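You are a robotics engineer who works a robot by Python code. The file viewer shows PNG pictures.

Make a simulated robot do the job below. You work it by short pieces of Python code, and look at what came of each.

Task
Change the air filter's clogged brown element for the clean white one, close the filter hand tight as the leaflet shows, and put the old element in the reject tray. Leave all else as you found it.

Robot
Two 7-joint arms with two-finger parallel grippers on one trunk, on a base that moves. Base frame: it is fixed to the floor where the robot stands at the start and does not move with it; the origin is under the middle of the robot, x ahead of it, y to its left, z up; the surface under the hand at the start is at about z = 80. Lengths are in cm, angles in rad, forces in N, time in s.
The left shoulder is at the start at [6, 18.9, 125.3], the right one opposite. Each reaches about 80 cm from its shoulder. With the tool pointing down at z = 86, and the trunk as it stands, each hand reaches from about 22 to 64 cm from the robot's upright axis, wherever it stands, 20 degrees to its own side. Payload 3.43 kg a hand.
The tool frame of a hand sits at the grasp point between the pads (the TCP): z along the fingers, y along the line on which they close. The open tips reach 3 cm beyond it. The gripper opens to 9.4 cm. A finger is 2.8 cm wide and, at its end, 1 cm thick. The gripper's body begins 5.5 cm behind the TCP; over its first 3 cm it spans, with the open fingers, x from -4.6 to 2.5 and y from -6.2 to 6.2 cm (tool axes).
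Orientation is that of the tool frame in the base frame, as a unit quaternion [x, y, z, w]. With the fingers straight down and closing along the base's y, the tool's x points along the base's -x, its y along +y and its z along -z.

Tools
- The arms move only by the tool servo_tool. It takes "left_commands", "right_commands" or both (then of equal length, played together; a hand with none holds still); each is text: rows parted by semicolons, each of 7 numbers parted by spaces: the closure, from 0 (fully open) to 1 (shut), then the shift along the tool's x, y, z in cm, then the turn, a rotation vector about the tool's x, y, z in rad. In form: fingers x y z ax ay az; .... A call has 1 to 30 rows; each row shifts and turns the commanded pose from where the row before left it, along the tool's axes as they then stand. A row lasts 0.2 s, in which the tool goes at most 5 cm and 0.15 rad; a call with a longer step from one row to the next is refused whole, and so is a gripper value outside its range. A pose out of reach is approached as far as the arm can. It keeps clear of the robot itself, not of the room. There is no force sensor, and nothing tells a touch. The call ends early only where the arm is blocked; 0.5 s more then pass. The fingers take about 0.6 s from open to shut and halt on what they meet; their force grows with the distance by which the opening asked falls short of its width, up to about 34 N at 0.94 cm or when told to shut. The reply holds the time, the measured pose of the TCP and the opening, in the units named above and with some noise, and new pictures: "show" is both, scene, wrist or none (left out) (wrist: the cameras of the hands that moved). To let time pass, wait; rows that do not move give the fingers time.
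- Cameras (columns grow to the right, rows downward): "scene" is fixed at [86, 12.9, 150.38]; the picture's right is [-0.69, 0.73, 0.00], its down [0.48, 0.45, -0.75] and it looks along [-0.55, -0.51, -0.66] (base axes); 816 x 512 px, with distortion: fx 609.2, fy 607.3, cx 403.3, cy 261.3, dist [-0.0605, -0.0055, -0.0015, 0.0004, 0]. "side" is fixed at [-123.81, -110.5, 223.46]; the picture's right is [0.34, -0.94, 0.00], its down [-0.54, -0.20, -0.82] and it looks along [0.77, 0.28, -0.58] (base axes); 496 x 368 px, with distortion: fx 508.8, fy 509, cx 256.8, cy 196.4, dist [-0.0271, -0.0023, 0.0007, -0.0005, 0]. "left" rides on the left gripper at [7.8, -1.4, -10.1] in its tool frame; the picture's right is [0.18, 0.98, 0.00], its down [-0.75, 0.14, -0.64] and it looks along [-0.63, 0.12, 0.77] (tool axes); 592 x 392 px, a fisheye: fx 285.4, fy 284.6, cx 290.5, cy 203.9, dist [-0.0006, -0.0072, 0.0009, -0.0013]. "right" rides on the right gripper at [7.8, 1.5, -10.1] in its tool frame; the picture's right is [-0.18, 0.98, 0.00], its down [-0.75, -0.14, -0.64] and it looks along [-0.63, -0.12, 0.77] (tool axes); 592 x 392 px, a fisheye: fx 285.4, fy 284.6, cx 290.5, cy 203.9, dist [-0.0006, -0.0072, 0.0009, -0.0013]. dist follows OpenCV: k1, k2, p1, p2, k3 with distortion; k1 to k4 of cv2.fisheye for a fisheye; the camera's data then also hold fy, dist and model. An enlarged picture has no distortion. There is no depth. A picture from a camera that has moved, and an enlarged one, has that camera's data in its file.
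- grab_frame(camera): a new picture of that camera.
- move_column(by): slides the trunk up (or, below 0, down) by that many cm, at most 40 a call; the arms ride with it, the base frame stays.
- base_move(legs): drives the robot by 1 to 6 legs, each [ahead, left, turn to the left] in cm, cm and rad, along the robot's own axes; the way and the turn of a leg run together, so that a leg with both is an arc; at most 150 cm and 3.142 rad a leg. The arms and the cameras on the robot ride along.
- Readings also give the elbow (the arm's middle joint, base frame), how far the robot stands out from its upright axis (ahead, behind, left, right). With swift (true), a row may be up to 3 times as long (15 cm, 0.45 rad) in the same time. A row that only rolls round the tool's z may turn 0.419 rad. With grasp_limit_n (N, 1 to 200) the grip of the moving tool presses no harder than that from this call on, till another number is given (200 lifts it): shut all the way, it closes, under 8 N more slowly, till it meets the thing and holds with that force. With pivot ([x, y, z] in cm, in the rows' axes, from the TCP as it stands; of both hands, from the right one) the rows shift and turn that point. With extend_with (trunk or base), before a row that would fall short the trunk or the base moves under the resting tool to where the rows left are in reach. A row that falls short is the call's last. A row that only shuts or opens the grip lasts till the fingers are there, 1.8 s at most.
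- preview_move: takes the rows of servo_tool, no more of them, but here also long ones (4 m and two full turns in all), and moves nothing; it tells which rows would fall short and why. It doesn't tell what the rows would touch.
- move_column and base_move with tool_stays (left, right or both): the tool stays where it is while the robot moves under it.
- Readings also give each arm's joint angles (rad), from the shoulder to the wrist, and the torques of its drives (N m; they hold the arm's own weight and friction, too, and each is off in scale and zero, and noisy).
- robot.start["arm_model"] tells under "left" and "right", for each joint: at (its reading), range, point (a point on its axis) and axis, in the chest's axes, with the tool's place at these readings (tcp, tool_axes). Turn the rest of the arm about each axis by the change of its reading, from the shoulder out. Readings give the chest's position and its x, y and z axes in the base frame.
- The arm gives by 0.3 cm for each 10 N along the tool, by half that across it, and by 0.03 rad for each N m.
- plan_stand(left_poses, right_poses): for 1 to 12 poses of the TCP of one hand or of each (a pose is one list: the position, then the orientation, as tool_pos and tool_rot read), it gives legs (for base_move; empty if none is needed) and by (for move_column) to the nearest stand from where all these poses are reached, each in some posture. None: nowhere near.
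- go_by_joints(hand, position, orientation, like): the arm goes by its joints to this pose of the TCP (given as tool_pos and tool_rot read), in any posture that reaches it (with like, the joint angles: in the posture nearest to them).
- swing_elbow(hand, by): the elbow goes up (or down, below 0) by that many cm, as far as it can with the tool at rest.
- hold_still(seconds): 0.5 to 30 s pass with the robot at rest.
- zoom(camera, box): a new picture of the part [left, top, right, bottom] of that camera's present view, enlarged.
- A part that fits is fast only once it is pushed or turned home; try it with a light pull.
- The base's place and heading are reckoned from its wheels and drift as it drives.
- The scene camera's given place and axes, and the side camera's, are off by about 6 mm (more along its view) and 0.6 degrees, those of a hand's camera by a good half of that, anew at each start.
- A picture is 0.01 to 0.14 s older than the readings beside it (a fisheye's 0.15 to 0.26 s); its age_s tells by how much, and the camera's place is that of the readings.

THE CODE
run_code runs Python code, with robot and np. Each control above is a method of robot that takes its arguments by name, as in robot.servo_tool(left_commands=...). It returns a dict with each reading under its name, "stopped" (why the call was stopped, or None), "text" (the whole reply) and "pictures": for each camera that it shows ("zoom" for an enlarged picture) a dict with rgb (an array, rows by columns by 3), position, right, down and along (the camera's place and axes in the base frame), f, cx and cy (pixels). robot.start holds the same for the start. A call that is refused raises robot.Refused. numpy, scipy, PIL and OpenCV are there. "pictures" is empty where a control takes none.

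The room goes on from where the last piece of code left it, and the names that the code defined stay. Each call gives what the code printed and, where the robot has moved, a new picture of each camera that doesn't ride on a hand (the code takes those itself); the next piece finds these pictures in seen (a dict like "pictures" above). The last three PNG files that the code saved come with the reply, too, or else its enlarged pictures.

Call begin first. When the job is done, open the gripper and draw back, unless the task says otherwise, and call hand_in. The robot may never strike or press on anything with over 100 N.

Request:
begin()

```text
The code runs in /workdir/runs/start0.
t: 0.0
left_tool_pos: [41.4, -0.29, 107.7]
left_tool_rot: [0.0, 1.0, 0.001, -0.001]
left_opening: 9.41
left_joint angles: [-0.494, 0.496, 0.288, 1.721, 0.0, 0.635, 0.494]
left_joint torques: [1.3, -11.98, -10.12, -5.95, -0.14, -0.02, 0.04]
left_elbow: [24.69, 8.93, 147.71]
right_tool_pos: [17.33, -53.02, 106.67]
right_tool_rot: [-0.001, 1.0, 0.001, -0.001]
right_opening: 9.39
right_joint angles: [1.25, 0.278, 0.567, 1.744, 0.0, 0.552, -1.25]
right_joint torques: [-0.75, -11.77, -7.85, -3.64, 0.09, 0.05, -0.03]
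right_elbow: [11.9, -36.12, 148.34]
trunk travel left (down, up): [-82.5, 16.5]
robot x, y, heading: [0.4, 0.06, 0.003]
stands out: [46.8, 23.0, 27.6, 59.1]
chest position: [0.01, -0.28, 125.21]
chest axes: [[1.0, 0.0, -0.0009], [0.0, 1.0, 0.0016], [0.0009, -0.0016, 1.0]]
at 0 s; pictures: scene, side
```

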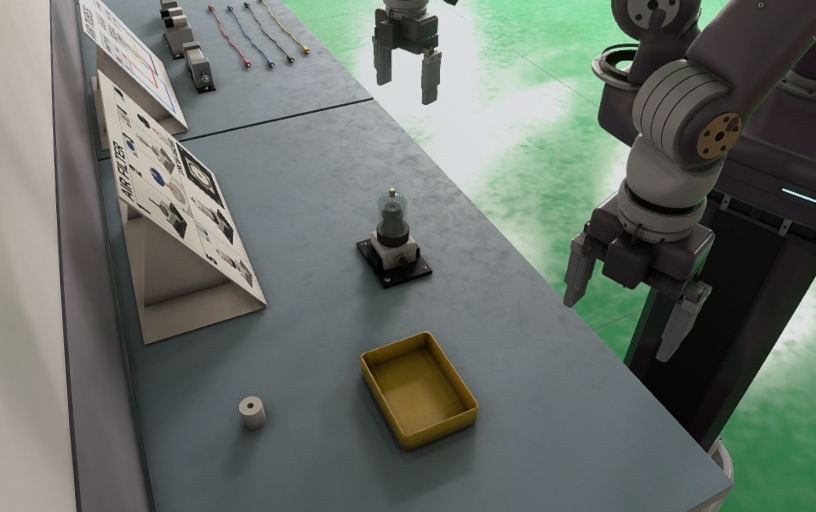

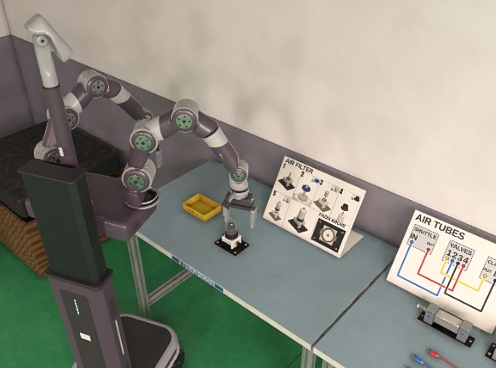

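```python
from PIL import Image
import json
def save(p,name):
    Image.fromarray(np.asarray(p['rgb']).astype(np.uint8)).save(name)
r=robot.zoom(camera='side',box=[255,145,375,255]); save(r['pictures']['zoom'],'a.png')
r=robot.zoom(camera='scene',box=[330,170,460,300]); save(r['pictures']['zoom'],'b.png')
r=robot.zoom(camera='scene',box=[80,60,290,350]); save(r['pictures']['zoom'],'c.png')
print(r['text'])
print(robot.start['arm_model'])
```

```text
1.71 times; it has an f, cx and cy of its own
{'left': {'at': [-0.49463, 0.4962, 0.2885, 1.72055, 0.0007, 0.63617, 0.4941], 'range': [[-2.25147, 2.25147], [-0.31416, 2.70526], [-0.45379, 1.65806], [0.03491, 2.56563], [-2.86234, 2.86234], [-2.00713, 0.95993], [-3.00197, 3.00197]], 'point': [[5.9, 19.06, -9.98], [5.89, 19.08, 0.02], [12.53, 15.51, 13.99], [24.55, 9.03, 22.79], [31.54, 5.26, 17.9], [41.17, 0.05, 3.13], [41.18, 0.03, -3.87]], 'axis': [[-0.0009, 0.0016, 1.0], [0.4748, 0.8801, -0.0009], [0.4748, 0.8801, -0.0009], [0.4748, 0.8801, -0.0009], [-0.5237, 0.2834, 0.8034], [0.4743, 0.8804, -0.0014], [-0.0009, 0.002, 1.0]], 'slides': [False, False, False, False, False, False, False], 'tcp': [41.19, 0.01, -17.37], 'tool_axes': [[-1.0, 0.0001, -0.0009], [0.0001, 1.0, -0.002], [0.0009, -0.002, -1.0]]}, 'right': {'at': [1.24931, 0.27698, 0.56741, 1.74446, -0.00035, 0.55222, -1.24913], 'range': [[-2.25147, 2.25147], [-0.31416, 2.70526], [-0.45379, 1.65806], [0.03491, 2.56563], [-2.86234, 2.86234], [-2.00713, 0.95993], [-3.00197, 3.00197]], 'point': [[5.9, -18.7, -9.93], [5.89, -18.69, 0.07], [7.25, -22.78, 15.35], [11.72, -36.22, 23.33], [14.09, -43.34, 17.8], [17.15, -52.52, 2.16], [17.16, -52.54, -4.84]], 'axis': [[0.0009, -0.0016, -1.0], [0.9488, 0.3159, 0.0004], [0.9488, 0.3159, 0.0004], [0.9488, 0.3159, 0.0004], [0.1666,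 -0.4994, -0.8502], [0.9487, 0.3163, 0.0002], [0.0009, -0.0021, -1.0]], 'slides': [False, False, False, False, False, False, False], 'tcp': [17.17, -52.57, -18.34], 'tool_axes': [[-1.0, 0.0, -0.0009], [0.0, 1.0, -0.0021], [0.0009, -0.0021, -1.0]]}}
at 0 s; pictures: a.png, b.png, c.png
```

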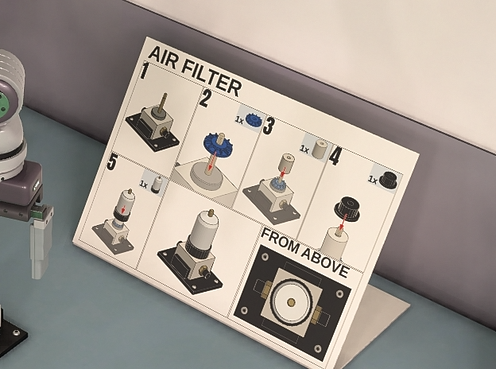

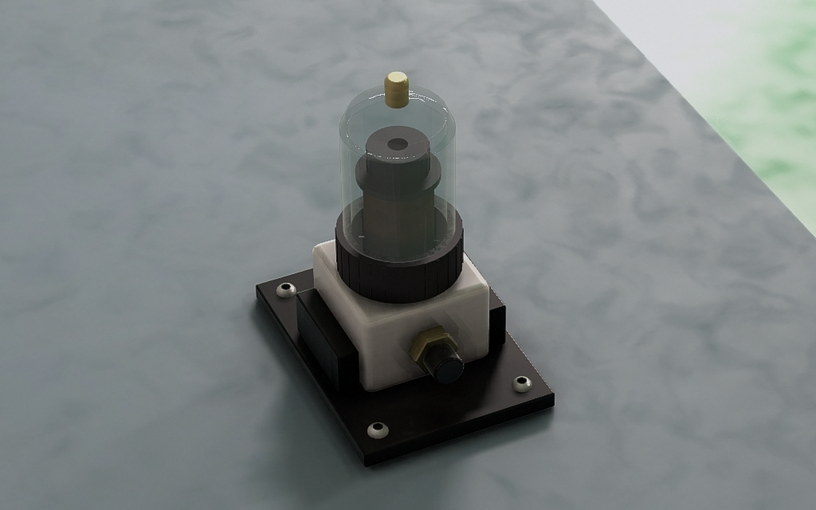

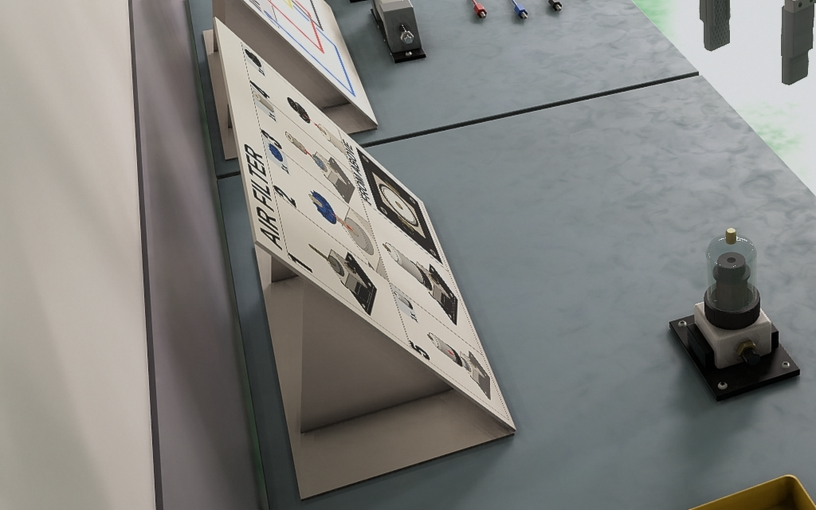

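```python
r=robot.zoom(camera='side',box=[270,155,340,207]); save(r['pictures']['zoom'],'a.png')
r=robot.zoom(camera='side',box=[305,170,375,222]); save(r['pictures']['zoom'],'b.png')
r=robot.zoom(camera='side',box=[262,190,352,255]); save(r['pictures']['zoom'],'c.png')
print(r['pictures']['zoom'].keys())
```

```text
dict_keys(['position', 'right', 'down', 'along', 'f', 'cx', 'cy', 'age_s', 'rgb'])
at 0 s; pictures: a.png, b.png, c.png
```

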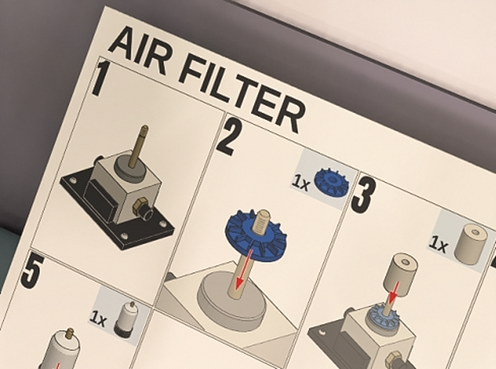

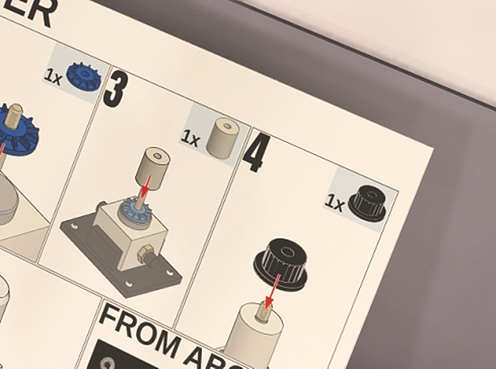

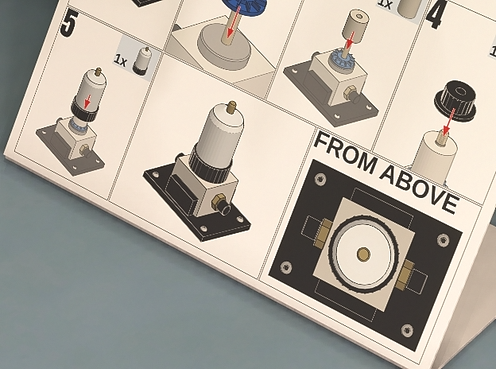

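```python
rl=robot.grab_frame(camera='left'); save(rl['pictures']['left'],'a.png')
rr=robot.grab_frame(camera='right'); save(rr['pictures']['right'],'b.png')
print({k:v for k,v in rl['pictures']['left'].items() if k!='rgb'})
print(rl['text'])
print({k:v for k,v in robot.start['pictures']['scene'].items() if k!='rgb'})
print(robot.start.keys())
```

```text
{'position': array([ 33.79,  -1.76, 117.74]), 'right': array([-1.847e-01,  9.828e-01,  8.000e-04]), 'down': array([0.7534, 0.1411, 0.6423]), 'along': array([ 0.6312,  0.1193, -0.7664]), 'f': 285.4, 'cx': 290.5, 'cy': 203.9, 'fy': 284.6, 'dist': array([-0.0006, -0.0072,  0.0009, -0.0013]), 'model': 'fisheye', 'age_s': 0.257}
taken
{'position': array([ 86.  ,  12.9 , 150.38]), 'right': array([-0.6858,  0.7278,  0.    ]), 'down': array([ 0.4809,  0.4531, -0.7506]), 'along': array([-0.5463, -0.5148, -0.6607]), 'f': 609.2, 'cx': 403.3, 'cy': 261.3, 'fy': 607.3, 'dist': array([-0.0605, -0.0055, -0.0015,  0.0004,  0.    ]), 'model': 'radial', 'age_s': 0.096}
dict_keys(['stopped', 'text', 't', 'left_tool_pos', 'left_tool_rot', 'left_opening', 'left_joint angles', 'left_joint torques', 'left_elbow', 'right_tool_pos', 'right_tool_rot', 'right_opening', 'right_joint angles', 'right_joint torques', 'right_elbow', 'trunk travel left (down, up)', 'robot x, y, heading', 'stands out', 'chest position', 'chest axes', 'pictures', 'arm_model'])
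at 0 s; pictures: a.png, b.png
```

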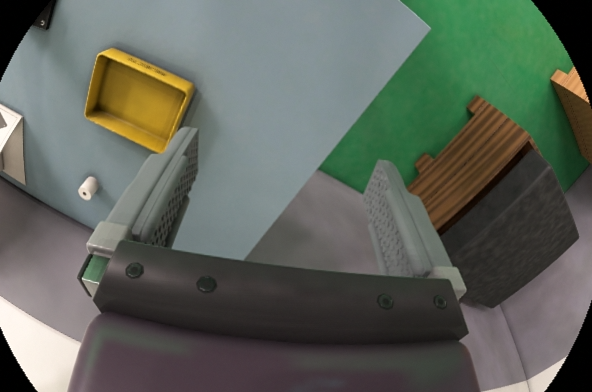

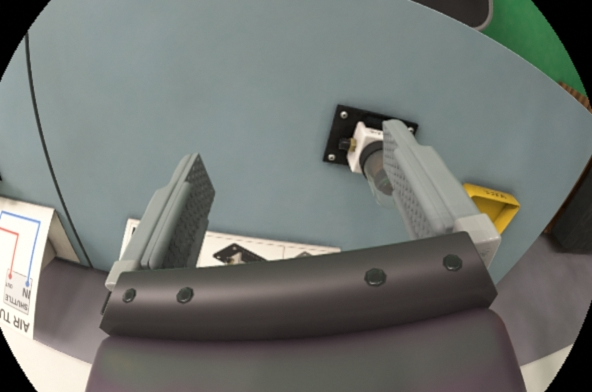

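```python
import cv2
from scipy.spatial.transform import Rotation as Rot
np.set_printoptions(precision=3,suppress=True,linewidth=150)
def Kof(p):
    return np.array([[p['f'],0,p['cx']],[0,p.get('fy',p['f']),p['cy']],[0,0,1.]])
def Rof(p):
    return np.array([p['right'],p['down'],p['along']],float)
def ray(p,u,v):
    pt=np.array([[[u,v]]],float)
    m=p.get('model')
    if m=='fisheye':
        n=cv2.fisheye.undistortPoints(pt,Kof(p),np.array(p['dist'],float).reshape(4,1))[0,0]
    elif m is not None and 'dist' in p:
        n=cv2.undistortPoints(pt,Kof(p),np.array(p['dist'],float))[0,0]
    else:
        n=np.array([(u-p['cx'])/p['f'],(v-p['cy'])/p.get('fy',p['f'])])
    d=Rof(p).T@np.array([n[0],n[1],1.]); return np.array(p['position'],float), d/np.linalg.norm(d)
def onz(p,u,v,z):
    o,d=ray(p,u,v); return o+d*(z-o[2])/d[2]
def proj(p,X):
    X=np.atleast_2d(np.array(X,float)); c=(X-np.array(p['position']))@Rof(p).T
    m=p.get('model')
    if m=='fisheye':
        uv=cv2.fisheye.projectPoints(c.reshape(-1,1,3),np.zeros(3),np.zeros(3),Kof(p),np.array(p['dist'],float).reshape(4,1))[0].reshape(-1,2)
    elif m is not None and 'dist' in p:
        uv=cv2.projectPoints(c,np.zeros(3),np.zeros(3),Kof(p),np.array(p['dist'],float))[0].reshape(-1,2)
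    else:
        uv=np.c_[p['cx']+p['f']*c[:,0]/c[:,2],p['cy']+p.get('fy',p['f'])*c[:,1]/c[:,2]]
    return uv if len(uv)>1 else uv[0]
def tri(obs):
    A=np.zeros((3,3));b=np.zeros(3);L=[]
    for p,u,v in obs:
        o,d=ray(p,u,v);M=np.eye(3)-np.outer(d,d);A+=M;b+=M@o;L.append((o,M))
    X=np.linalg.solve(A,b); return X,[round(float(np.linalg.norm(M@(X-o))),2) for o,M in L]
S=robot.start['pictures']['scene']; SD=robot.start['pictures']['side']
PL=rl['pictures']['left'];PR=rr['pictures']['right']
print('tip',tri([(S,392,189),(SD,232.5,221)]))
print('white top',tri([(S,251,405),(PL,85,195)]))
for n,uv in dict(b1=(357,243),b2=(388,288),b3=(433,272),white=(253,422),t1=(409,449),t2=(476,421),t3=(361,355),leaf1=(266,307),leaf2=(145,344),edge1=(373,98),edge2=(732,485)).items():
    print(n,onz(S,*uv,80))
for uv in [(338,105),(323,162)]: print(onz(PR,*uv,80.5))
```

```text
tip (array([ 28.269, -44.62 ,  94.423]), [0.47, 0.47])
white top (array([ 65.783, -33.224,  84.652]), [0.05, 0.05])
b1 [ 29.896 -51.492  80.   ]
b2 [ 34.47  -39.162  80.   ]
b3 [ 26.342 -36.322  80.   ]
white [ 65.819 -34.082  80.   ]
t1 [ 54.288 -15.971  80.   ]
t2 [ 44.941 -12.289  80.   ]
t3 [ 47.569 -31.982  80.   ]
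leaf1 [ 51.201 -50.393  80.   ]
leaf2 [ 68.968 -57.518  80.   ]
edge1 [-12.584 -90.541  80.   ]
edge2 [30.611 17.5   80.   ]
[ 23.628 -47.676  80.5  ]
[ 32.278 -50.82   80.5  ]
at 0 s; pictures: none, as the robot has not moved
```

```python
import time
ST={'last':robot.start}
GRIP={'left':0.0,'right':0.0}
R0=np.diag([-1.,1,-1])
def Rz(a): return Rot.from_rotvec([0,0,a]).as_matrix()
def down(psi): return Rz(psi)@R0
def upd(r):
    if 'right_tool_pos' in r: ST['last']=r
    return r
def pose(h,r=None):
    r=r or ST['last']
    return np.array(r[h+'_tool_pos'],float),Rot.from_quat(r[h+'_tool_rot']).as_matrix()
def yaw(R):
    M=R@R0.T; return np.arctan2(M[1,0]-M[0,1],M[0,0]+M[1,1])
def rep(h='right',r=None):
    r=r or ST['last']; p,R=pose(h,r)
    print(f"t={r['t']:.1f} {h} p={p} yaw={yaw(R):.3f} z_ax={R[:,2]} open={r[h+'_opening']} stop={r['stopped']}\n   q={np.array(r[h+'_joint angles'])} tq={np.array(r[h+'_joint torques'])}")
def fmt(rows): return '; '.join(' '.join(f'{x:.5f}' for x in row) for row in rows)
def rows_to(p0,Ra,p1,Rb,g,step=3.5,astep=0.13,nmin=1):
    rv=Rot.from_matrix(Ra.T@Rb).as_rotvec()
    n=max(nmin,int(np.ceil(np.linalg.norm(p1-p0)/step)),int(np.ceil(np.linalg.norm(rv)/astep)))
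    rows=[];R=Ra
    for i in range(n):
        d=R.T@((p1-p0)/n); rows.append([g,*d,*(rv/n)]); R=R@Rot.from_rotvec(rv/n).as_matrix()
    return rows
def send(h,rows,**kw):
    r=None
    for i in range(0,len(rows),30):
        r=upd(robot.servo_tool(**{h+'_commands':fmt(rows[i:i+30])},**kw))
        GRIP[h]=rows[min(i+29,len(rows)-1)][0]
        if r['stopped']: print('STOPPED',r['stopped']); break
    return r
def goto(h,p1,Rb=None,g=None,step=3.5,astep=0.13,nmin=1,**kw):
    p0,Ra=pose(h)
    if Rb is None: Rb=Ra
    if g is None: g=GRIP[h]
    return send(h,rows_to(p0,Ra,np.array(p1,float),Rb,g,step,astep,nmin),**kw)
def grab(c): return robot.grab_frame(camera=c)['pictures'][c]
def zoom(c,box): return robot.zoom(camera=c,box=[float(b) for b in box])['pictures']['zoom']
r=goto('right',[28.3,-44.6,103],down(-0.38)); rep(); print(r['text'])
P1=grab('right'); save(P1,'a.png')
```

```text
t=2.2 right p=[ 28.37 -44.37 103.22] yaw=-0.384 z_ax=[ 0.  0. -1.] open=9.39 stop=None
   q=[ 0.848  0.298  0.637  1.785  0.002  0.419 -0.464] tq=[ -0.97 -12.16  -7.25  -2.57   0.13   0.14   0.08]
t: 2.2
left_tool_pos: [41.44, -0.32, 107.72]
left_tool_rot: [0.0, 1.0, 0.001, -0.001]
left_opening: 9.41
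left_joint angles: [-0.496, 0.497, 0.288, 1.719, 0.0, 0.639, 0.497]
left_joint torques: [1.03, -12.2, -10.43, -5.94, -0.16, -0.06, 0.09]
left_elbow: [24.69, 8.93, 147.71]
right_tool_pos: [28.37, -44.37, 103.22]
right_tool_rot: [0.191, 0.982, 0.0, 0.0]
right_opening: 9.39
right_joint angles: [0.848, 0.298, 0.637, 1.785, 0.002, 0.419, -0.464]
right_joint torques: [-0.97, -12.16, -7.25, -2.57, 0.13, 0.14, 0.08]
right_elbow: [18.87, -33.5, 147.1]
right joints allow a turn about the tool's z of: [3.316, -2.443]
trunk travel left (down, up): [-82.5, 16.5]
robot x, y, heading: [0.4, 0.06, 0.003]
stands out: [46.9, 23.0, 27.6, 50.6]
chest position: [0.06, -0.26, 125.21]
chest axes: [[1.0, 0.0001, -0.0012], [-0.0001, 1.0, 0.0013], [0.0012, -0.0013, 1.0]]
at 2 s; pictures: scene, side, a.png
```

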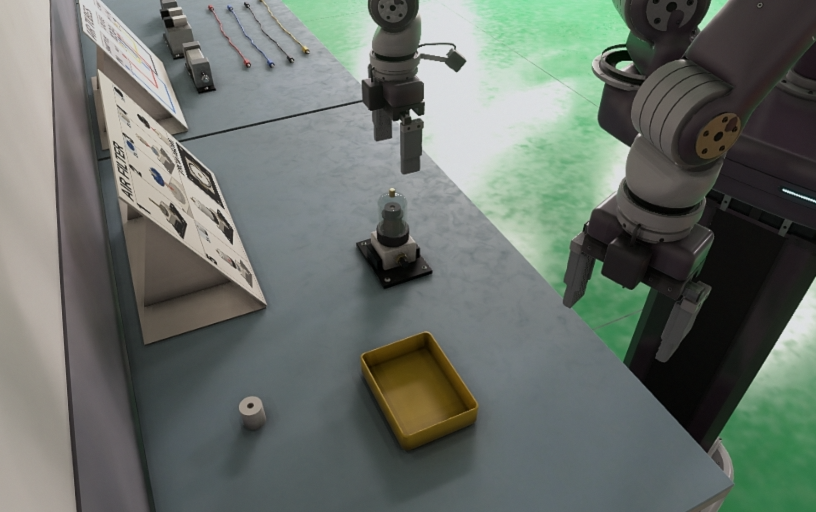

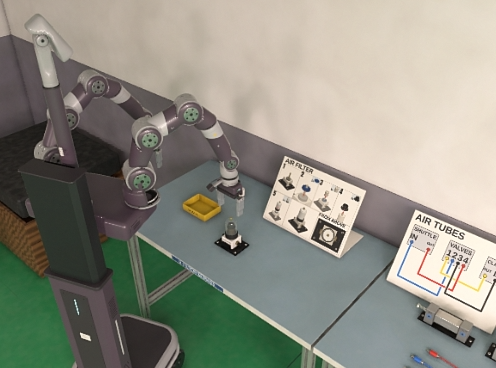

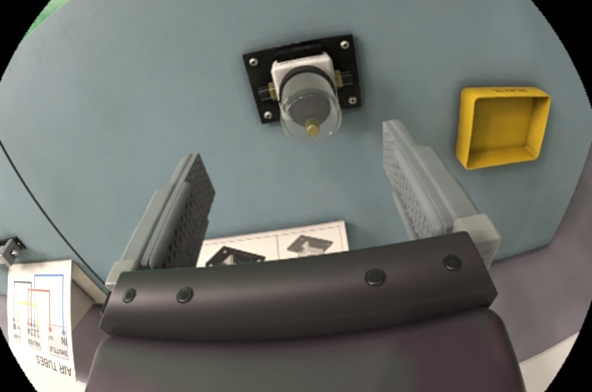

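```python
Z=zoom('right',[440,70,570,180]); save(np.asarray(0) if False else {'rgb':Z['rgb'][::-1,::-1]},'b.png')
views=[]
def look(X,c='right',half=75):
    P=grab(c); u,v=proj(P,X)
    Z=zoom(c,[u-half*1.5,v-half,u+half*1.5,v+half]); return P,Z
for psi in [-0.38,0.9,2.0,-1.7,-3.0]:
    goto('right',[28.3,-44.6,101],down(psi)); 
    r=upd(robot.hold_still(seconds=0.5)); rep()
    P,Z=look([28.3,-44.6,85],half=65); views.append((pose('right'),P,Z,r))
    if psi==2.0: goto('right',[28.3,-44.6,101],down(0.0))
def sheet(ims,name,cols=2):
    ims=[np.asarray(i['rgb'] if isinstance(i,dict) else i) for i in ims]
    h=max(i.shape[0] for i in ims);w=max(i.shape[1] for i in ims)
    rows=(len(ims)+cols-1)//cols
    out=np.zeros((rows*h,cols*w,3),np.uint8)
    for k,i in enumerate(ims): out[k//cols*h:k//cols*h+i.shape[0],k%cols*w:k%cols*w+i.shape[1]]=i
    Image.fromarray(out).save(name)
sheet([v[2] for v in views],'a.png')
print([v[2]['rgb'].shape for v in views])
print({k:v for k,v in views[0][2].items() if k!='rgb'})
```

```text
t=3.5 right p=[ 28.29 -44.52 101.04] yaw=-0.376 z_ax=[ 0.004 -0.003 -1.   ] open=9.39 stop=None
   q=[ 0.855  0.349  0.665  1.761  0.002  0.36  -0.482] tq=[ -1.29 -12.64  -7.29  -1.97   0.05   0.06   0.1 ]
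t=6.5 right p=[ 28.26 -44.7  100.92] yaw=0.892 z_ax=[-0.004  0.003 -1.   ] open=9.39 stop=None
   q=[ 0.862  0.36   0.661  1.747  0.003  0.377 -1.758] tq=[ -0.75 -12.29  -7.08  -2.8    0.1    0.04   0.01]
t=9.2 right p=[ 28.36 -44.63 101.04] yaw=2.003 z_ax=[-0.001 -0.002 -1.   ] open=9.39 stop=None
   q=[ 0.855  0.354  0.665  1.754 -0.002  0.367 -2.857] tq=[ -1.12 -12.51  -7.02  -2.89   0.09   0.02   0.13]
t=16.7 right p=[ 28.27 -44.84 101.07] yaw=-1.697 z_ax=[ 0.001 -0.002 -1.   ] open=9.39 stop=None
   q=[0.86  0.349 0.66  1.759 0.    0.368 0.838] tq=[ -0.7  -12.37  -7.11  -2.51   0.12   0.06   0.03]
t=19.7 right p=[ 28.34 -44.54 101.  ] yaw=-2.999 z_ax=[-0.002 -0.002 -1.   ] open=9.39 stop=None
   q=[ 0.853  0.351  0.663  1.758 -0.009  0.37   2.155] tq=[ -1.16 -12.24  -7.61  -3.15   0.1    0.01   0.04]
[(592, 592, 3), (592, 592, 3), (592, 592, 3), (592, 592, 3), (592, 592, 3)]
{'position': array([ 21.65, -40.44, 110.98]), 'right': array([0.532, 0.847, 0.001]), 'down': array([ 0.647, -0.407,  0.644]), 'along': array([ 0.546, -0.342, -0.765]), 'f': 708.3, 'cx': 295.8, 'cy': 635.0, 'age_s': 0.184}
at 20 s; pictures: scene, side, b.png, a.png
```

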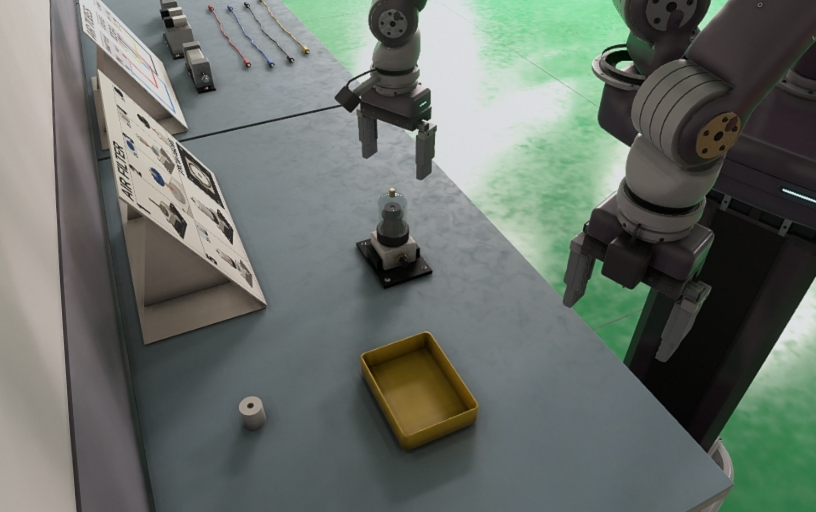

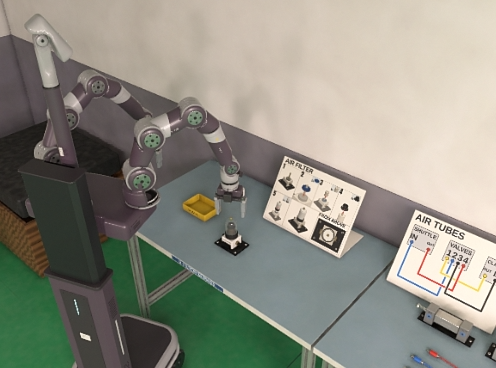

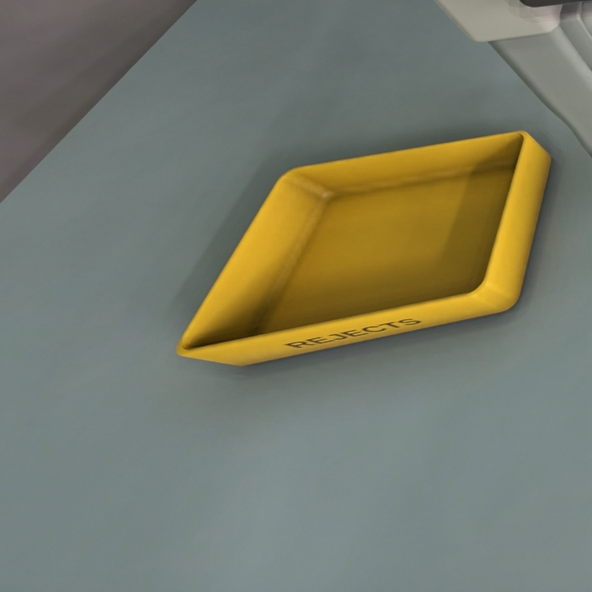

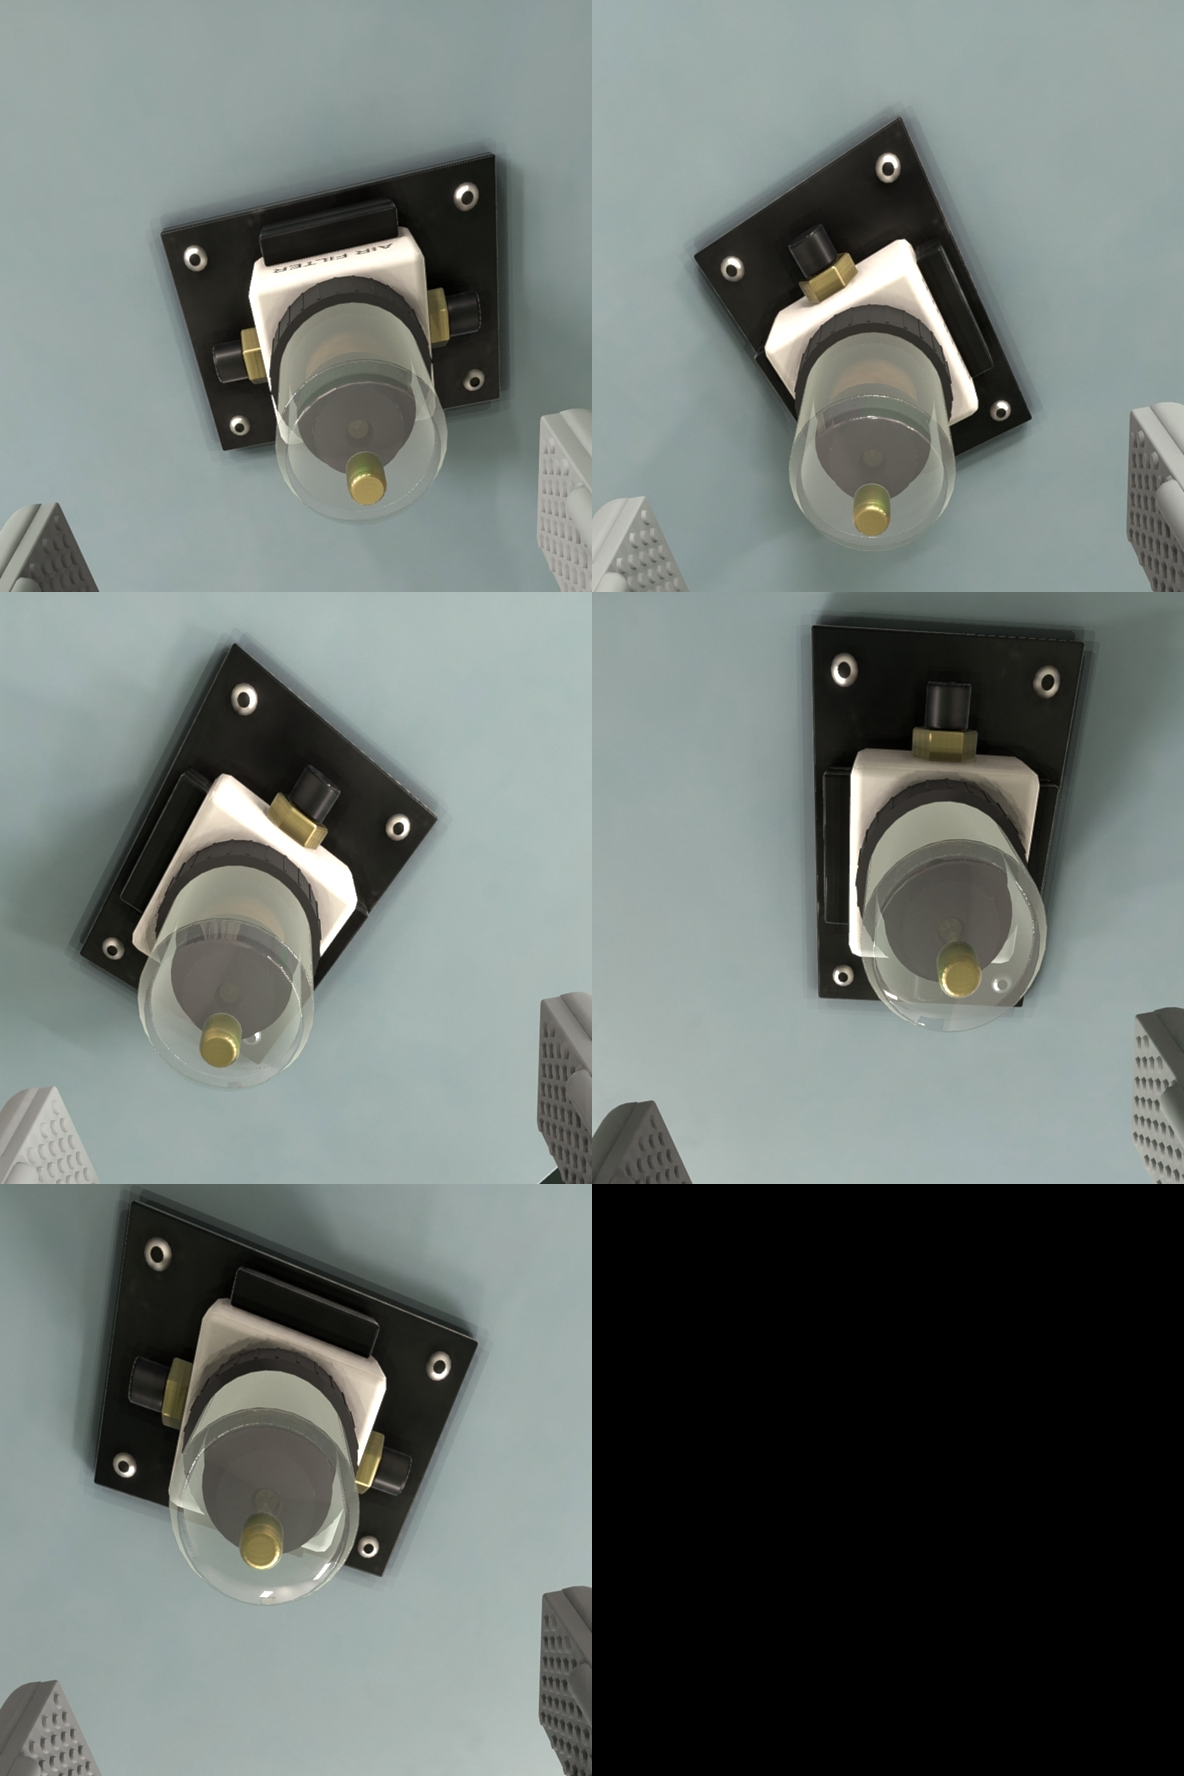

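```python
from scipy.optimize import least_squares
obs={0:dict(A=(196,258),B=(467,196),C=(474,380),D=(240,426),T=(367,487)),
1:dict(A=(296,168),D=(141,269),B=(408,411),T=(279,518)),
2:dict(D=(244,107),A=(398,235),C=(112,356),T=(219,456)),
3:dict(B=(253,77),C=(454,90),A=(251,383),T=(369,384)),
4:dict(C=(158,70),D=(439,182),B=(125,282),A=(368,363),T=(262,365))}
names='ABCDT'
X0={}
for n in names:
    X,e=tri([(views[k][2],*obs[k][n]) for k in obs if n in obs[k]]); X0[n]=X; print(n,X,e)
def corr(p,c):
    # c: 3 shift, 3 rot in the camera's own axes
    q=dict(p); R=Rof(p)
    q['position']=np.array(p['position'])+R.T@c[:3]
    Rn=(R.T@Rot.from_rotvec(c[3:6]).as_matrix()).T
    q['right'],q['down'],q['along']=Rn
    return q
def res(x):
    c=x[:6];Xs=x[6:21].reshape(5,3);pv=x[21:].reshape(-1,6);out=[]
    for k in obs:
        q=corr(views[k][2],c+pv[k])
        for n,uv in obs[k].items(): out+=list((proj(q,Xs[names.index(n)])-uv)/1.0)
    out+=list(c[:3]/0.3)+list(c[3:]/0.006)
    out+=list((pv[:,:3]/0.05).ravel())+list((pv[:,3:]/0.002).ravel())
    return np.array(out)
s=least_squares(res,np.r_[np.zeros(6),np.array([X0[n] for n in names]).ravel(),np.zeros(30)],x_scale='jac')
print(s.cost,s.x[:6]);print(s.x[6:21].reshape(5,3),s.x[6:18].reshape(4,3).mean(0));print(s.x[21:].reshape(-1,6))
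cov=np.linalg.inv(s.jac.T@s.jac);print(np.sqrt(np.diag(cov))[:21])
for v in views:
    (p,R),P,Z,r=v
    print(R.T@(Z['position']-p),R.T@(P['position']-p), Z['position']-P['position'])
```

```text
A [ 25.122 -47.424  80.   ] [0.15, 0.16, 0.21, 0.14, 0.17]
B [ 28.897 -37.51   80.069] [0.11, 0.17, 0.11, 0.21]
C [ 35.491 -40.036  79.906] [0.16, 0.18, 0.1, 0.12]
D [ 31.693 -49.903  80.008] [0.14, 0.15, 0.19, 0.2]
T [ 30.295 -43.743  94.162] [0.09, 0.14, 0.18, 0.13, 0.15]
3.922440581849842 [-0.099  0.027  0.027  0.003 -0.002 -0.001]
[[ 25.1   -47.443  79.748]
 [ 28.858 -37.469  79.788]
 [ 35.518 -39.98   79.739]
 [ 31.751 -49.951  79.755]
 [ 30.301 -43.745  94.102]] [ 30.307 -43.711  79.757]
[[ 0.023  0.009  0.001  0.     0.    -0.   ]
 [ 0.006 -0.044 -0.001  0.001  0.    -0.   ]
 [-0.029  0.007 -0.003  0.    -0.    -0.001]
 [ 0.001  0.015  0.002  0.     0.     0.001]
 [-0.003  0.015  0.002 -0.001 -0.001  0.001]]
[0.058 0.297 0.298 0.005 0.004 0.005 0.145 0.124 1.402 0.064 0.314 1.4   0.313 0.213 1.404 0.155 0.228 1.401 0.083 0.051 0.742]
[ 7.632  1.342 -9.975] [ 7.632  1.342 -9.975] [0. 0. 0.]
[  7.828   1.27  -10.134] [  7.828   1.27  -10.134] [0. 0. 0.]
[ 7.83   1.518 -9.929] [ 7.83   1.518 -9.929] [0. 0. 0.]
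[  7.808   1.444 -10.238] [  7.808   1.444 -10.238] [0. 0. 0.]
[  7.809   1.564 -10.024] [  7.809   1.564 -10.024] [0. 0. 0.]
at 20 s; pictures: none, as the robot has not moved
```

```python
ps=[];cs=[];qs=[];Rs=[]
for i in range(6):
    r=upd(robot.hold_still(seconds=0.5)); P=grab('right')
    print(r['right_tool_pos'],r['right_tool_rot'],r['right_joint angles'],r['chest position'],P['position'],P['along'])
for pos,psi in [([30.3,-43.7,101],-1.7),([36,-46,110],-0.38),([38,-38,101],-0.38),([30,-53,101],-0.38),([30.3,-43.7,101],-0.38)]:
    goto('right',pos,down(psi)); 
    r=upd(robot.hold_still(seconds=0.5)); rep()
    P,Z=look([30.3,-43.7,85],half=60); views.append((pose('right'),P,Z,r))
sheet([v[2] for v in views[5:]],'a.png')
```

```text
[28.34, -44.54, 101.0] [0.997, 0.071, -0.001, 0.001] [0.853, 0.351, 0.663, 1.758, -0.009, 0.37, 2.155] [0.18, -0.06, 125.25] [ 36.31 -44.96 111.01] [-0.643  0.028 -0.766]
[28.34, -44.54, 101.0] [0.997, 0.071, -0.001, 0.001] [0.853, 0.351, 0.663, 1.758, -0.009, 0.37, 2.154] [0.18, -0.06, 125.25] [ 36.31 -44.96 111.01] [-0.643  0.028 -0.766]
[28.34, -44.54, 101.0] [0.997, 0.071, -0.001, 0.001] [0.853, 0.351, 0.663, 1.758, -0.009, 0.37, 2.154] [0.18, -0.06, 125.25] [ 36.31 -44.96 111.01] [-0.643  0.028 -0.766]
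[28.34, -44.54, 101.0] [0.997, 0.071, -0.001, 0.001] [0.853, 0.351, 0.663, 1.758, -0.009, 0.37, 2.154] [0.18, -0.06, 125.25] [ 36.31 -44.96 111.01] [-0.643  0.028 -0.766]
[28.34, -44.55, 101.0] [0.997, 0.071, -0.001, 0.001] [0.853, 0.351, 0.663, 1.758, -0.009, 0.37, 2.154] [0.18, -0.06, 125.25] [ 36.31 -44.96 111.01] [-0.643  0.028 -0.766]
[28.34, -44.54, 101.0] [0.997, 0.071, -0.001, 0.001] [0.853, 0.351, 0.663, 1.758, -0.009, 0.37, 2.154] [0.18, -0.06, 125.25] [ 36.31 -44.96 111.01] [-0.643  0.028 -0.766]
t=25.6 right p=[ 30.28 -43.85 101.03] yaw=-1.702 z_ax=[ 0.004  0.001 -1.   ] open=9.39 stop=None
   q=[0.799 0.37  0.654 1.735 0.01  0.379 0.897] tq=[ -0.91 -12.58  -7.27  -2.54   0.09   0.02   0.1 ]
t=28.8 right p=[ 35.94 -45.83 110.1 ] yaw=-0.382 z_ax=[ 0.002 -0.    -1.   ] open=9.39 stop=None
   q=[ 0.733  0.347  0.469  1.593  0.002  0.728 -0.353] tq=[ -1.13 -13.33  -8.13  -4.28   0.11   0.03   0.13]
Traceback (most recent call last):
  File "code8", line 9, in <module>
    P,Z=look([30.3,-43.7,85],half=60); views.append((pose('right'),P,Z,r))
        ~~~~^^^^^^^^^^^^^^^^^^^^^^^^^
  File "code6", line 6, in look
    Z=zoom(c,[u-half*1.5,v-half,u+half*1.5,v+half]); return P,Z
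  File "code5", line 40, in zoom
    def zoom(c,box): return robot.zoom(camera=c,box=[float(b) for b in box])['pictures']['zoom']
                            ~~~~~~~~~~^^^^^^^^^^^^^^^^^^^^^^^^^^^^^^^^^^^^^^
Refused: -39.51714595367997 is not a number from 0 to 392
at 29 s; pictures: scene, side, 051_zoom.png
```

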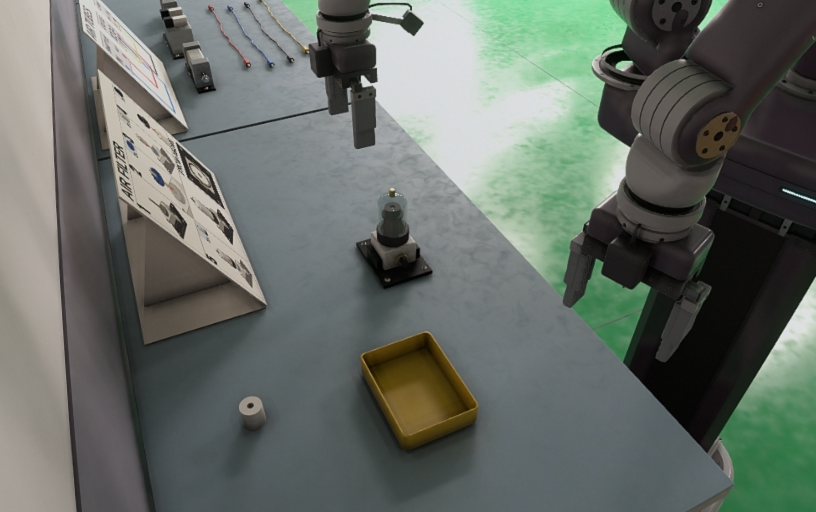

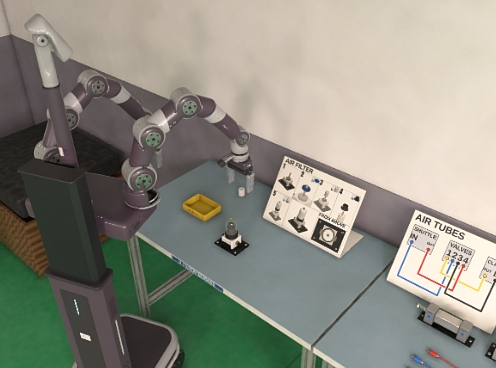

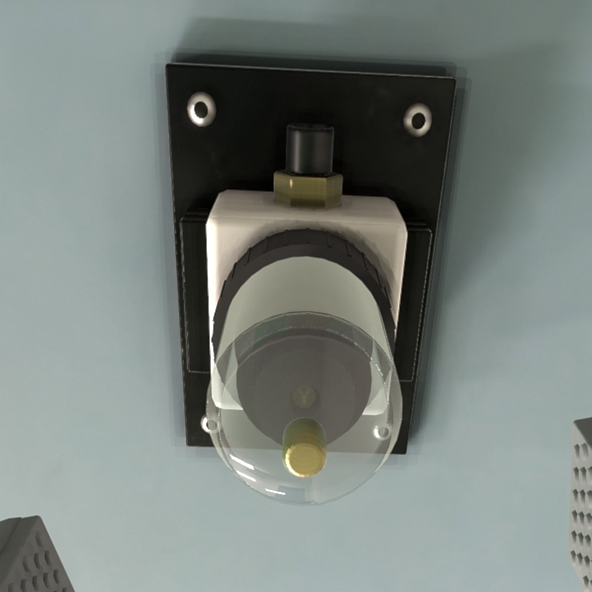

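```python
def clipbox(P,u,v,hw,hh):
    H,W=P['rgb'].shape[:2]
    u=min(max(u,hw),W-hw);v=min(max(v,hh),H-hh)
    return [u-hw,v-hh,u+hw,v+hh]
def look(X,c='right',half=75):
    P=grab(c); u,v=proj(P,X)
    H,W=P['rgb'].shape[:2]
    asp=1.0 if c in('left','right') else W/H
    Z=zoom(c,clipbox(P,u,v,half*asp,half)); return P,Z
for pos,psi in [([22,-40,110],-0.38),([31,-35,101],-0.38),([25,-52,101],-0.38),([20,-40,96],-0.38),([30.3,-43.7,101],-0.38)]:
    if pos[2]<100: goto('right',[pos[0],pos[1],101],down(psi))
    if pose('right')[0][2]<100: goto('right',[*pose('right')[0][:2],101],down(psi))
    goto('right',pos,down(psi)); 
    r=upd(robot.hold_still(seconds=0.5)); rep()
    P,Z=look([30.3,-43.7,85],half=85); views.append((pose('right'),P,Z,r))
sheet([v[2] for v in views[5:]],'a.png')
```

```text
t=30.8 right p=[ 22.14 -39.91 109.92] yaw=-0.382 z_ax=[ 0.002 -0.    -1.   ] open=9.39 stop=None
   q=[ 0.923 -0.059  0.62   2.087  0.003  0.49  -0.545] tq=[-0.57 -7.82 -6.7  -3.12  0.08  0.07  0.07]
t=32.6 right p=[ 30.75 -35.11 101.05] yaw=-0.374 z_ax=[-0.002  0.    -1.   ] open=9.39 stop=None
   q=[ 0.574  0.234  0.742  1.89  -0.005  0.276 -0.194] tq=[ -0.56 -11.19  -6.82  -1.85   0.14   0.02  -0.04]
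t=34.7 right p=[ 25.08 -51.93 100.74] yaw=-0.382 z_ax=[-0.002 -0.002 -1.   ] open=9.39 stop=None
   q=[ 1.047  0.457  0.618  1.6   -0.005  0.461 -0.66 ] tq=[ -1.08 -13.15  -8.03  -2.86   0.03   0.04   0.11]
t=37.4 right p=[ 20.   -39.94  96.11] yaw=-0.376 z_ax=[-0.002  0.009 -1.   ] open=9.39 stop=None
   q=[ 0.986  0.286  0.883  1.922  0.072  0.059 -0.684] tq=[ -1.17 -10.79  -6.17  -1.02   0.12   0.05   0.1 ]
t=40.1 right p=[ 30.42 -43.71 100.85] yaw=-0.384 z_ax=[ 0.006 -0.001 -1.   ] open=9.39 stop=None
   q=[ 0.794  0.368  0.661  1.733  0.014  0.372 -0.424] tq=[ -0.77 -12.81  -7.4   -2.49   0.14   0.01   0.07]
at 40 s; pictures: scene, side, a.png
```

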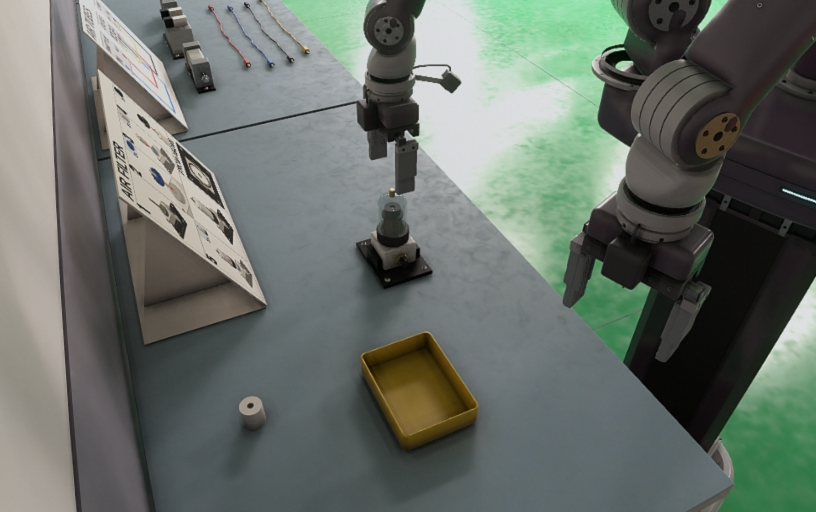

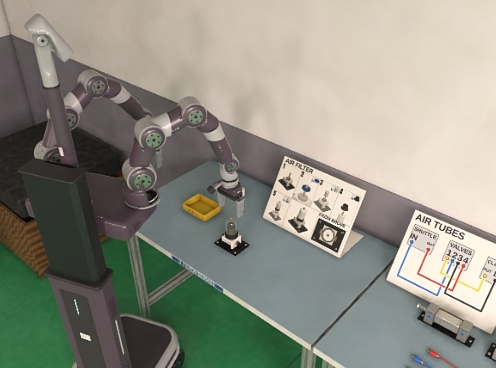

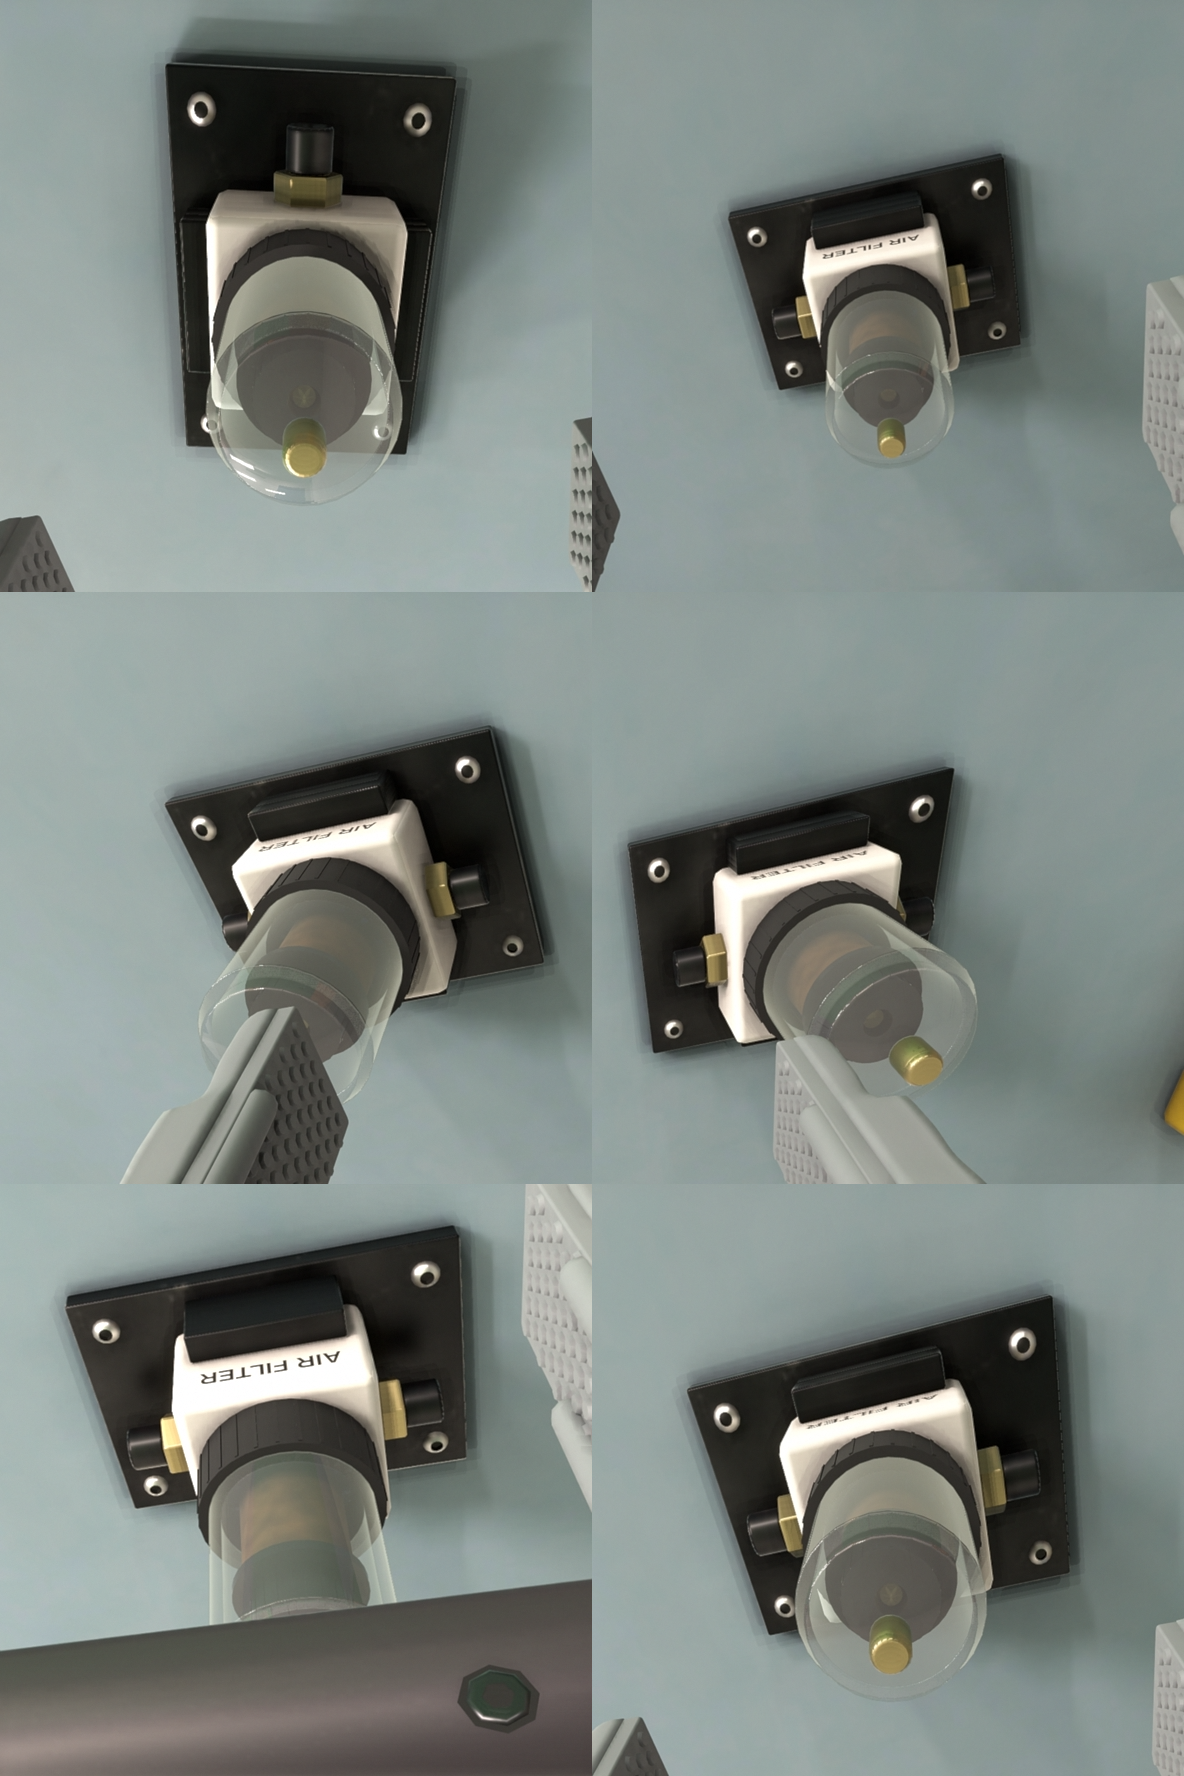

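```python
obs[5]=dict(B=(201,109),C=(418,120),T=(305,460))
obs[6]=dict(A=(164,238),B=(390,188),C=(405,331),D=(202,370),T=(299,446))
obs[7]=dict(A=(202,237),B=(468,178),C=(512,354))
obs[8]=dict(A=(67,278),B=(330,217),D=(81,437),T=(332,477))
obs[9]=dict(A=(106,148),B=(427,91),C=(435,260),D=(155,304))
obs[10]=dict(A=(133,234),B=(430,160),C=(449,370),D=(193,423),T=(299,472))
s=least_squares(res,np.r_[np.zeros(6),np.array([X0[n] for n in names]).ravel(),np.zeros(66)],x_scale='jac')
print(s.cost,s.x[:6]);print(s.x[6:21].reshape(5,3),s.x[6:18].reshape(4,3).mean(0));print(s.x[21:].reshape(-1,6))
cov=np.linalg.inv(s.jac.T@s.jac);print(np.sqrt(np.diag(cov))[:21])
CR=s.x[:6].copy(); FP=dict(zip(names,s.x[6:21].reshape(5,3)))
AM=robot.start['arm_model']
def fk(h,r):
    m=AM[h];q=np.array(r[h+'_joint angles'])-np.array(m['at'])
    p=np.array(m['tcp'],float);R=np.array(m['tool_axes'],float).T
    for i in range(6,-1,-1):
        a=np.array(m['axis'][i]);a=a/np.linalg.norm(a);Q=Rot.from_rotvec(a*q[i]).as_matrix();o=np.array(m['point'][i])
        p=o+Q@(p-o);R=Q@R
    C=np.array(r['chest axes']).T
    return np.array(r['chest position'])+C@p,C@R
offs=[];rels=[]
for v in views:
    (p,R),P,Z,r=v
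    pf,Rf=fk('right',r)
    offs.append(R.T@(P['position']-p)); rels.append(Rot.from_matrix(R.T@Rof(P).T))
    print(offs[-1],Rf.T@(P['position']-pf),rels[-1].as_rotvec(),r['chest position'])
print(np.mean(offs,0),np.std(offs,0))
```

```text
14.358480033458587 [-0.092  0.26   0.206  0.002 -0.003  0.002]
[[ 25.2   -47.348  81.024]
 [ 28.859 -37.765  80.976]
 [ 35.249 -40.211  81.003]
 [ 31.579 -49.779  81.035]
 [ 30.223 -43.803  94.773]] [ 30.222 -43.776  81.009]
[[ 0.019  0.014 -0.008  0.    -0.    -0.001]
 [ 0.012 -0.046 -0.005  0.001  0.    -0.001]
 [-0.017  0.005 -0.011  0.    -0.    -0.001]
 [ 0.008  0.02  -0.003 -0.     0.     0.001]
 [ 0.016  0.022 -0.001 -0.001 -0.001  0.001]
 [-0.049 -0.045 -0.009  0.001 -0.002 -0.   ]
 [-0.001  0.017  0.    -0.    -0.001  0.001]
 [ 0.032 -0.022  0.01   0.001  0.002  0.001]
 [-0.011  0.026  0.01  -0.001  0.    -0.001]
 [ 0.009  0.022  0.03  -0.001  0.001 -0.   ]
 [-0.021 -0.005 -0.008  0.    -0.    -0.   ]]
[0.042 0.2   0.233 0.002 0.002 0.003 0.035 0.035 0.338 0.039 0.042 0.336 0.05  0.045 0.341 0.043 0.043 0.343 0.026 0.026 0.312]
[ 7.632  1.342 -9.975] [ 7.449  1.344 -9.929] [-0.506 -0.607  1.676] [0.06, -0.27, 125.21]
[  7.828   1.27  -10.134] [  7.667   1.143 -10.041] [-0.509 -0.609  1.676] [0.06, -0.26, 125.21]
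[ 7.83   1.518 -9.929] [ 8.163  1.565 -9.901] [-0.504 -0.611  1.677] [0.18, -0.06, 125.25]
[  7.808   1.444 -10.238] [  7.421   1.579 -10.013] [-0.507 -0.609  1.676] [0.18, -0.06, 125.25]
[  7.809   1.564 -10.024] [ 7.872  1.88  -9.863] [-0.504 -0.611  1.676] [0.18, -0.06, 125.25]
[ 7.769  1.526 -9.901] [ 7.35   1.667 -9.861] [-0.506 -0.609  1.677] [0.19, -0.06, 125.25]
[  7.737   1.283 -10.025] [ 7.601  1.255 -9.851] [-0.505 -0.608  1.676] [0.21, -0.12, 125.28]
[  7.571   1.467 -10.126] [  7.418   1.181 -10.001] [-0.504 -0.608  1.675] [0.11, -0.09, 125.26]
[  7.745   1.428 -10.021] [ 7.691  1.27  -9.809] [-0.505 -0.611  1.678] [0.27, -0.19, 125.31]
[ 7.822  1.335 -9.988] [ 7.692  1.354 -9.83 ] [-0.508 -0.608  1.674] [0.08, -0.31, 125.33]
[ 7.739  1.475 -9.914] [ 7.573  1.292 -9.823] [-0.508 -0.608  1.677] [0.23, -0.25, 125.24]
[  7.754   1.423 -10.025] [0.08  0.096 0.099]
at 40 s; pictures: none, as the robot has not moved
```

```python
AX=np.array([30.22,-43.79])
OFF={'right':np.array([7.77,1.46,-10.06])}
REL={'right':Rot.concatenate(rels).mean().as_matrix()}
def cpose(h='right',P=None):
    P=P or grab(h); R=Rof(P).T@REL[h].T
    R=Rot.from_matrix(R).as_matrix()
    return np.array(P['position'])-R@OFF[h],R
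goto('right',[*AX,106],down(-0.38))
SBOX=[326,178,462,263]
ZS0=zoom('scene',[310,182,478,288]); save(ZS0,'a.png')
ZS1=zoom('scene',SBOX); save(ZS1,'b.png')
ZD0=zoom('side',[200,210,270,262]); save(ZD0,'c.png')
print(ZS0['f'],ZS1['f'],ZD0['f'])
print(proj(ZS0,np.array([FP[n] for n in names])));print(proj(ZD0,np.array([FP[n] for n in names])))
```

```text
2916.2 3637.9 3605.1
[[395.776 262.634]
 [518.208 428.209]
 [341.568 485.449]
 [228.408 313.132]
 [361.546  55.318]]
[[252.33  298.32 ]
 [128.446 225.865]
 [205.551 171.385]
 [328.682 241.315]
 [222.252  53.746]]
at 41 s; pictures: scene, side, a.png, b.png, c.png
```

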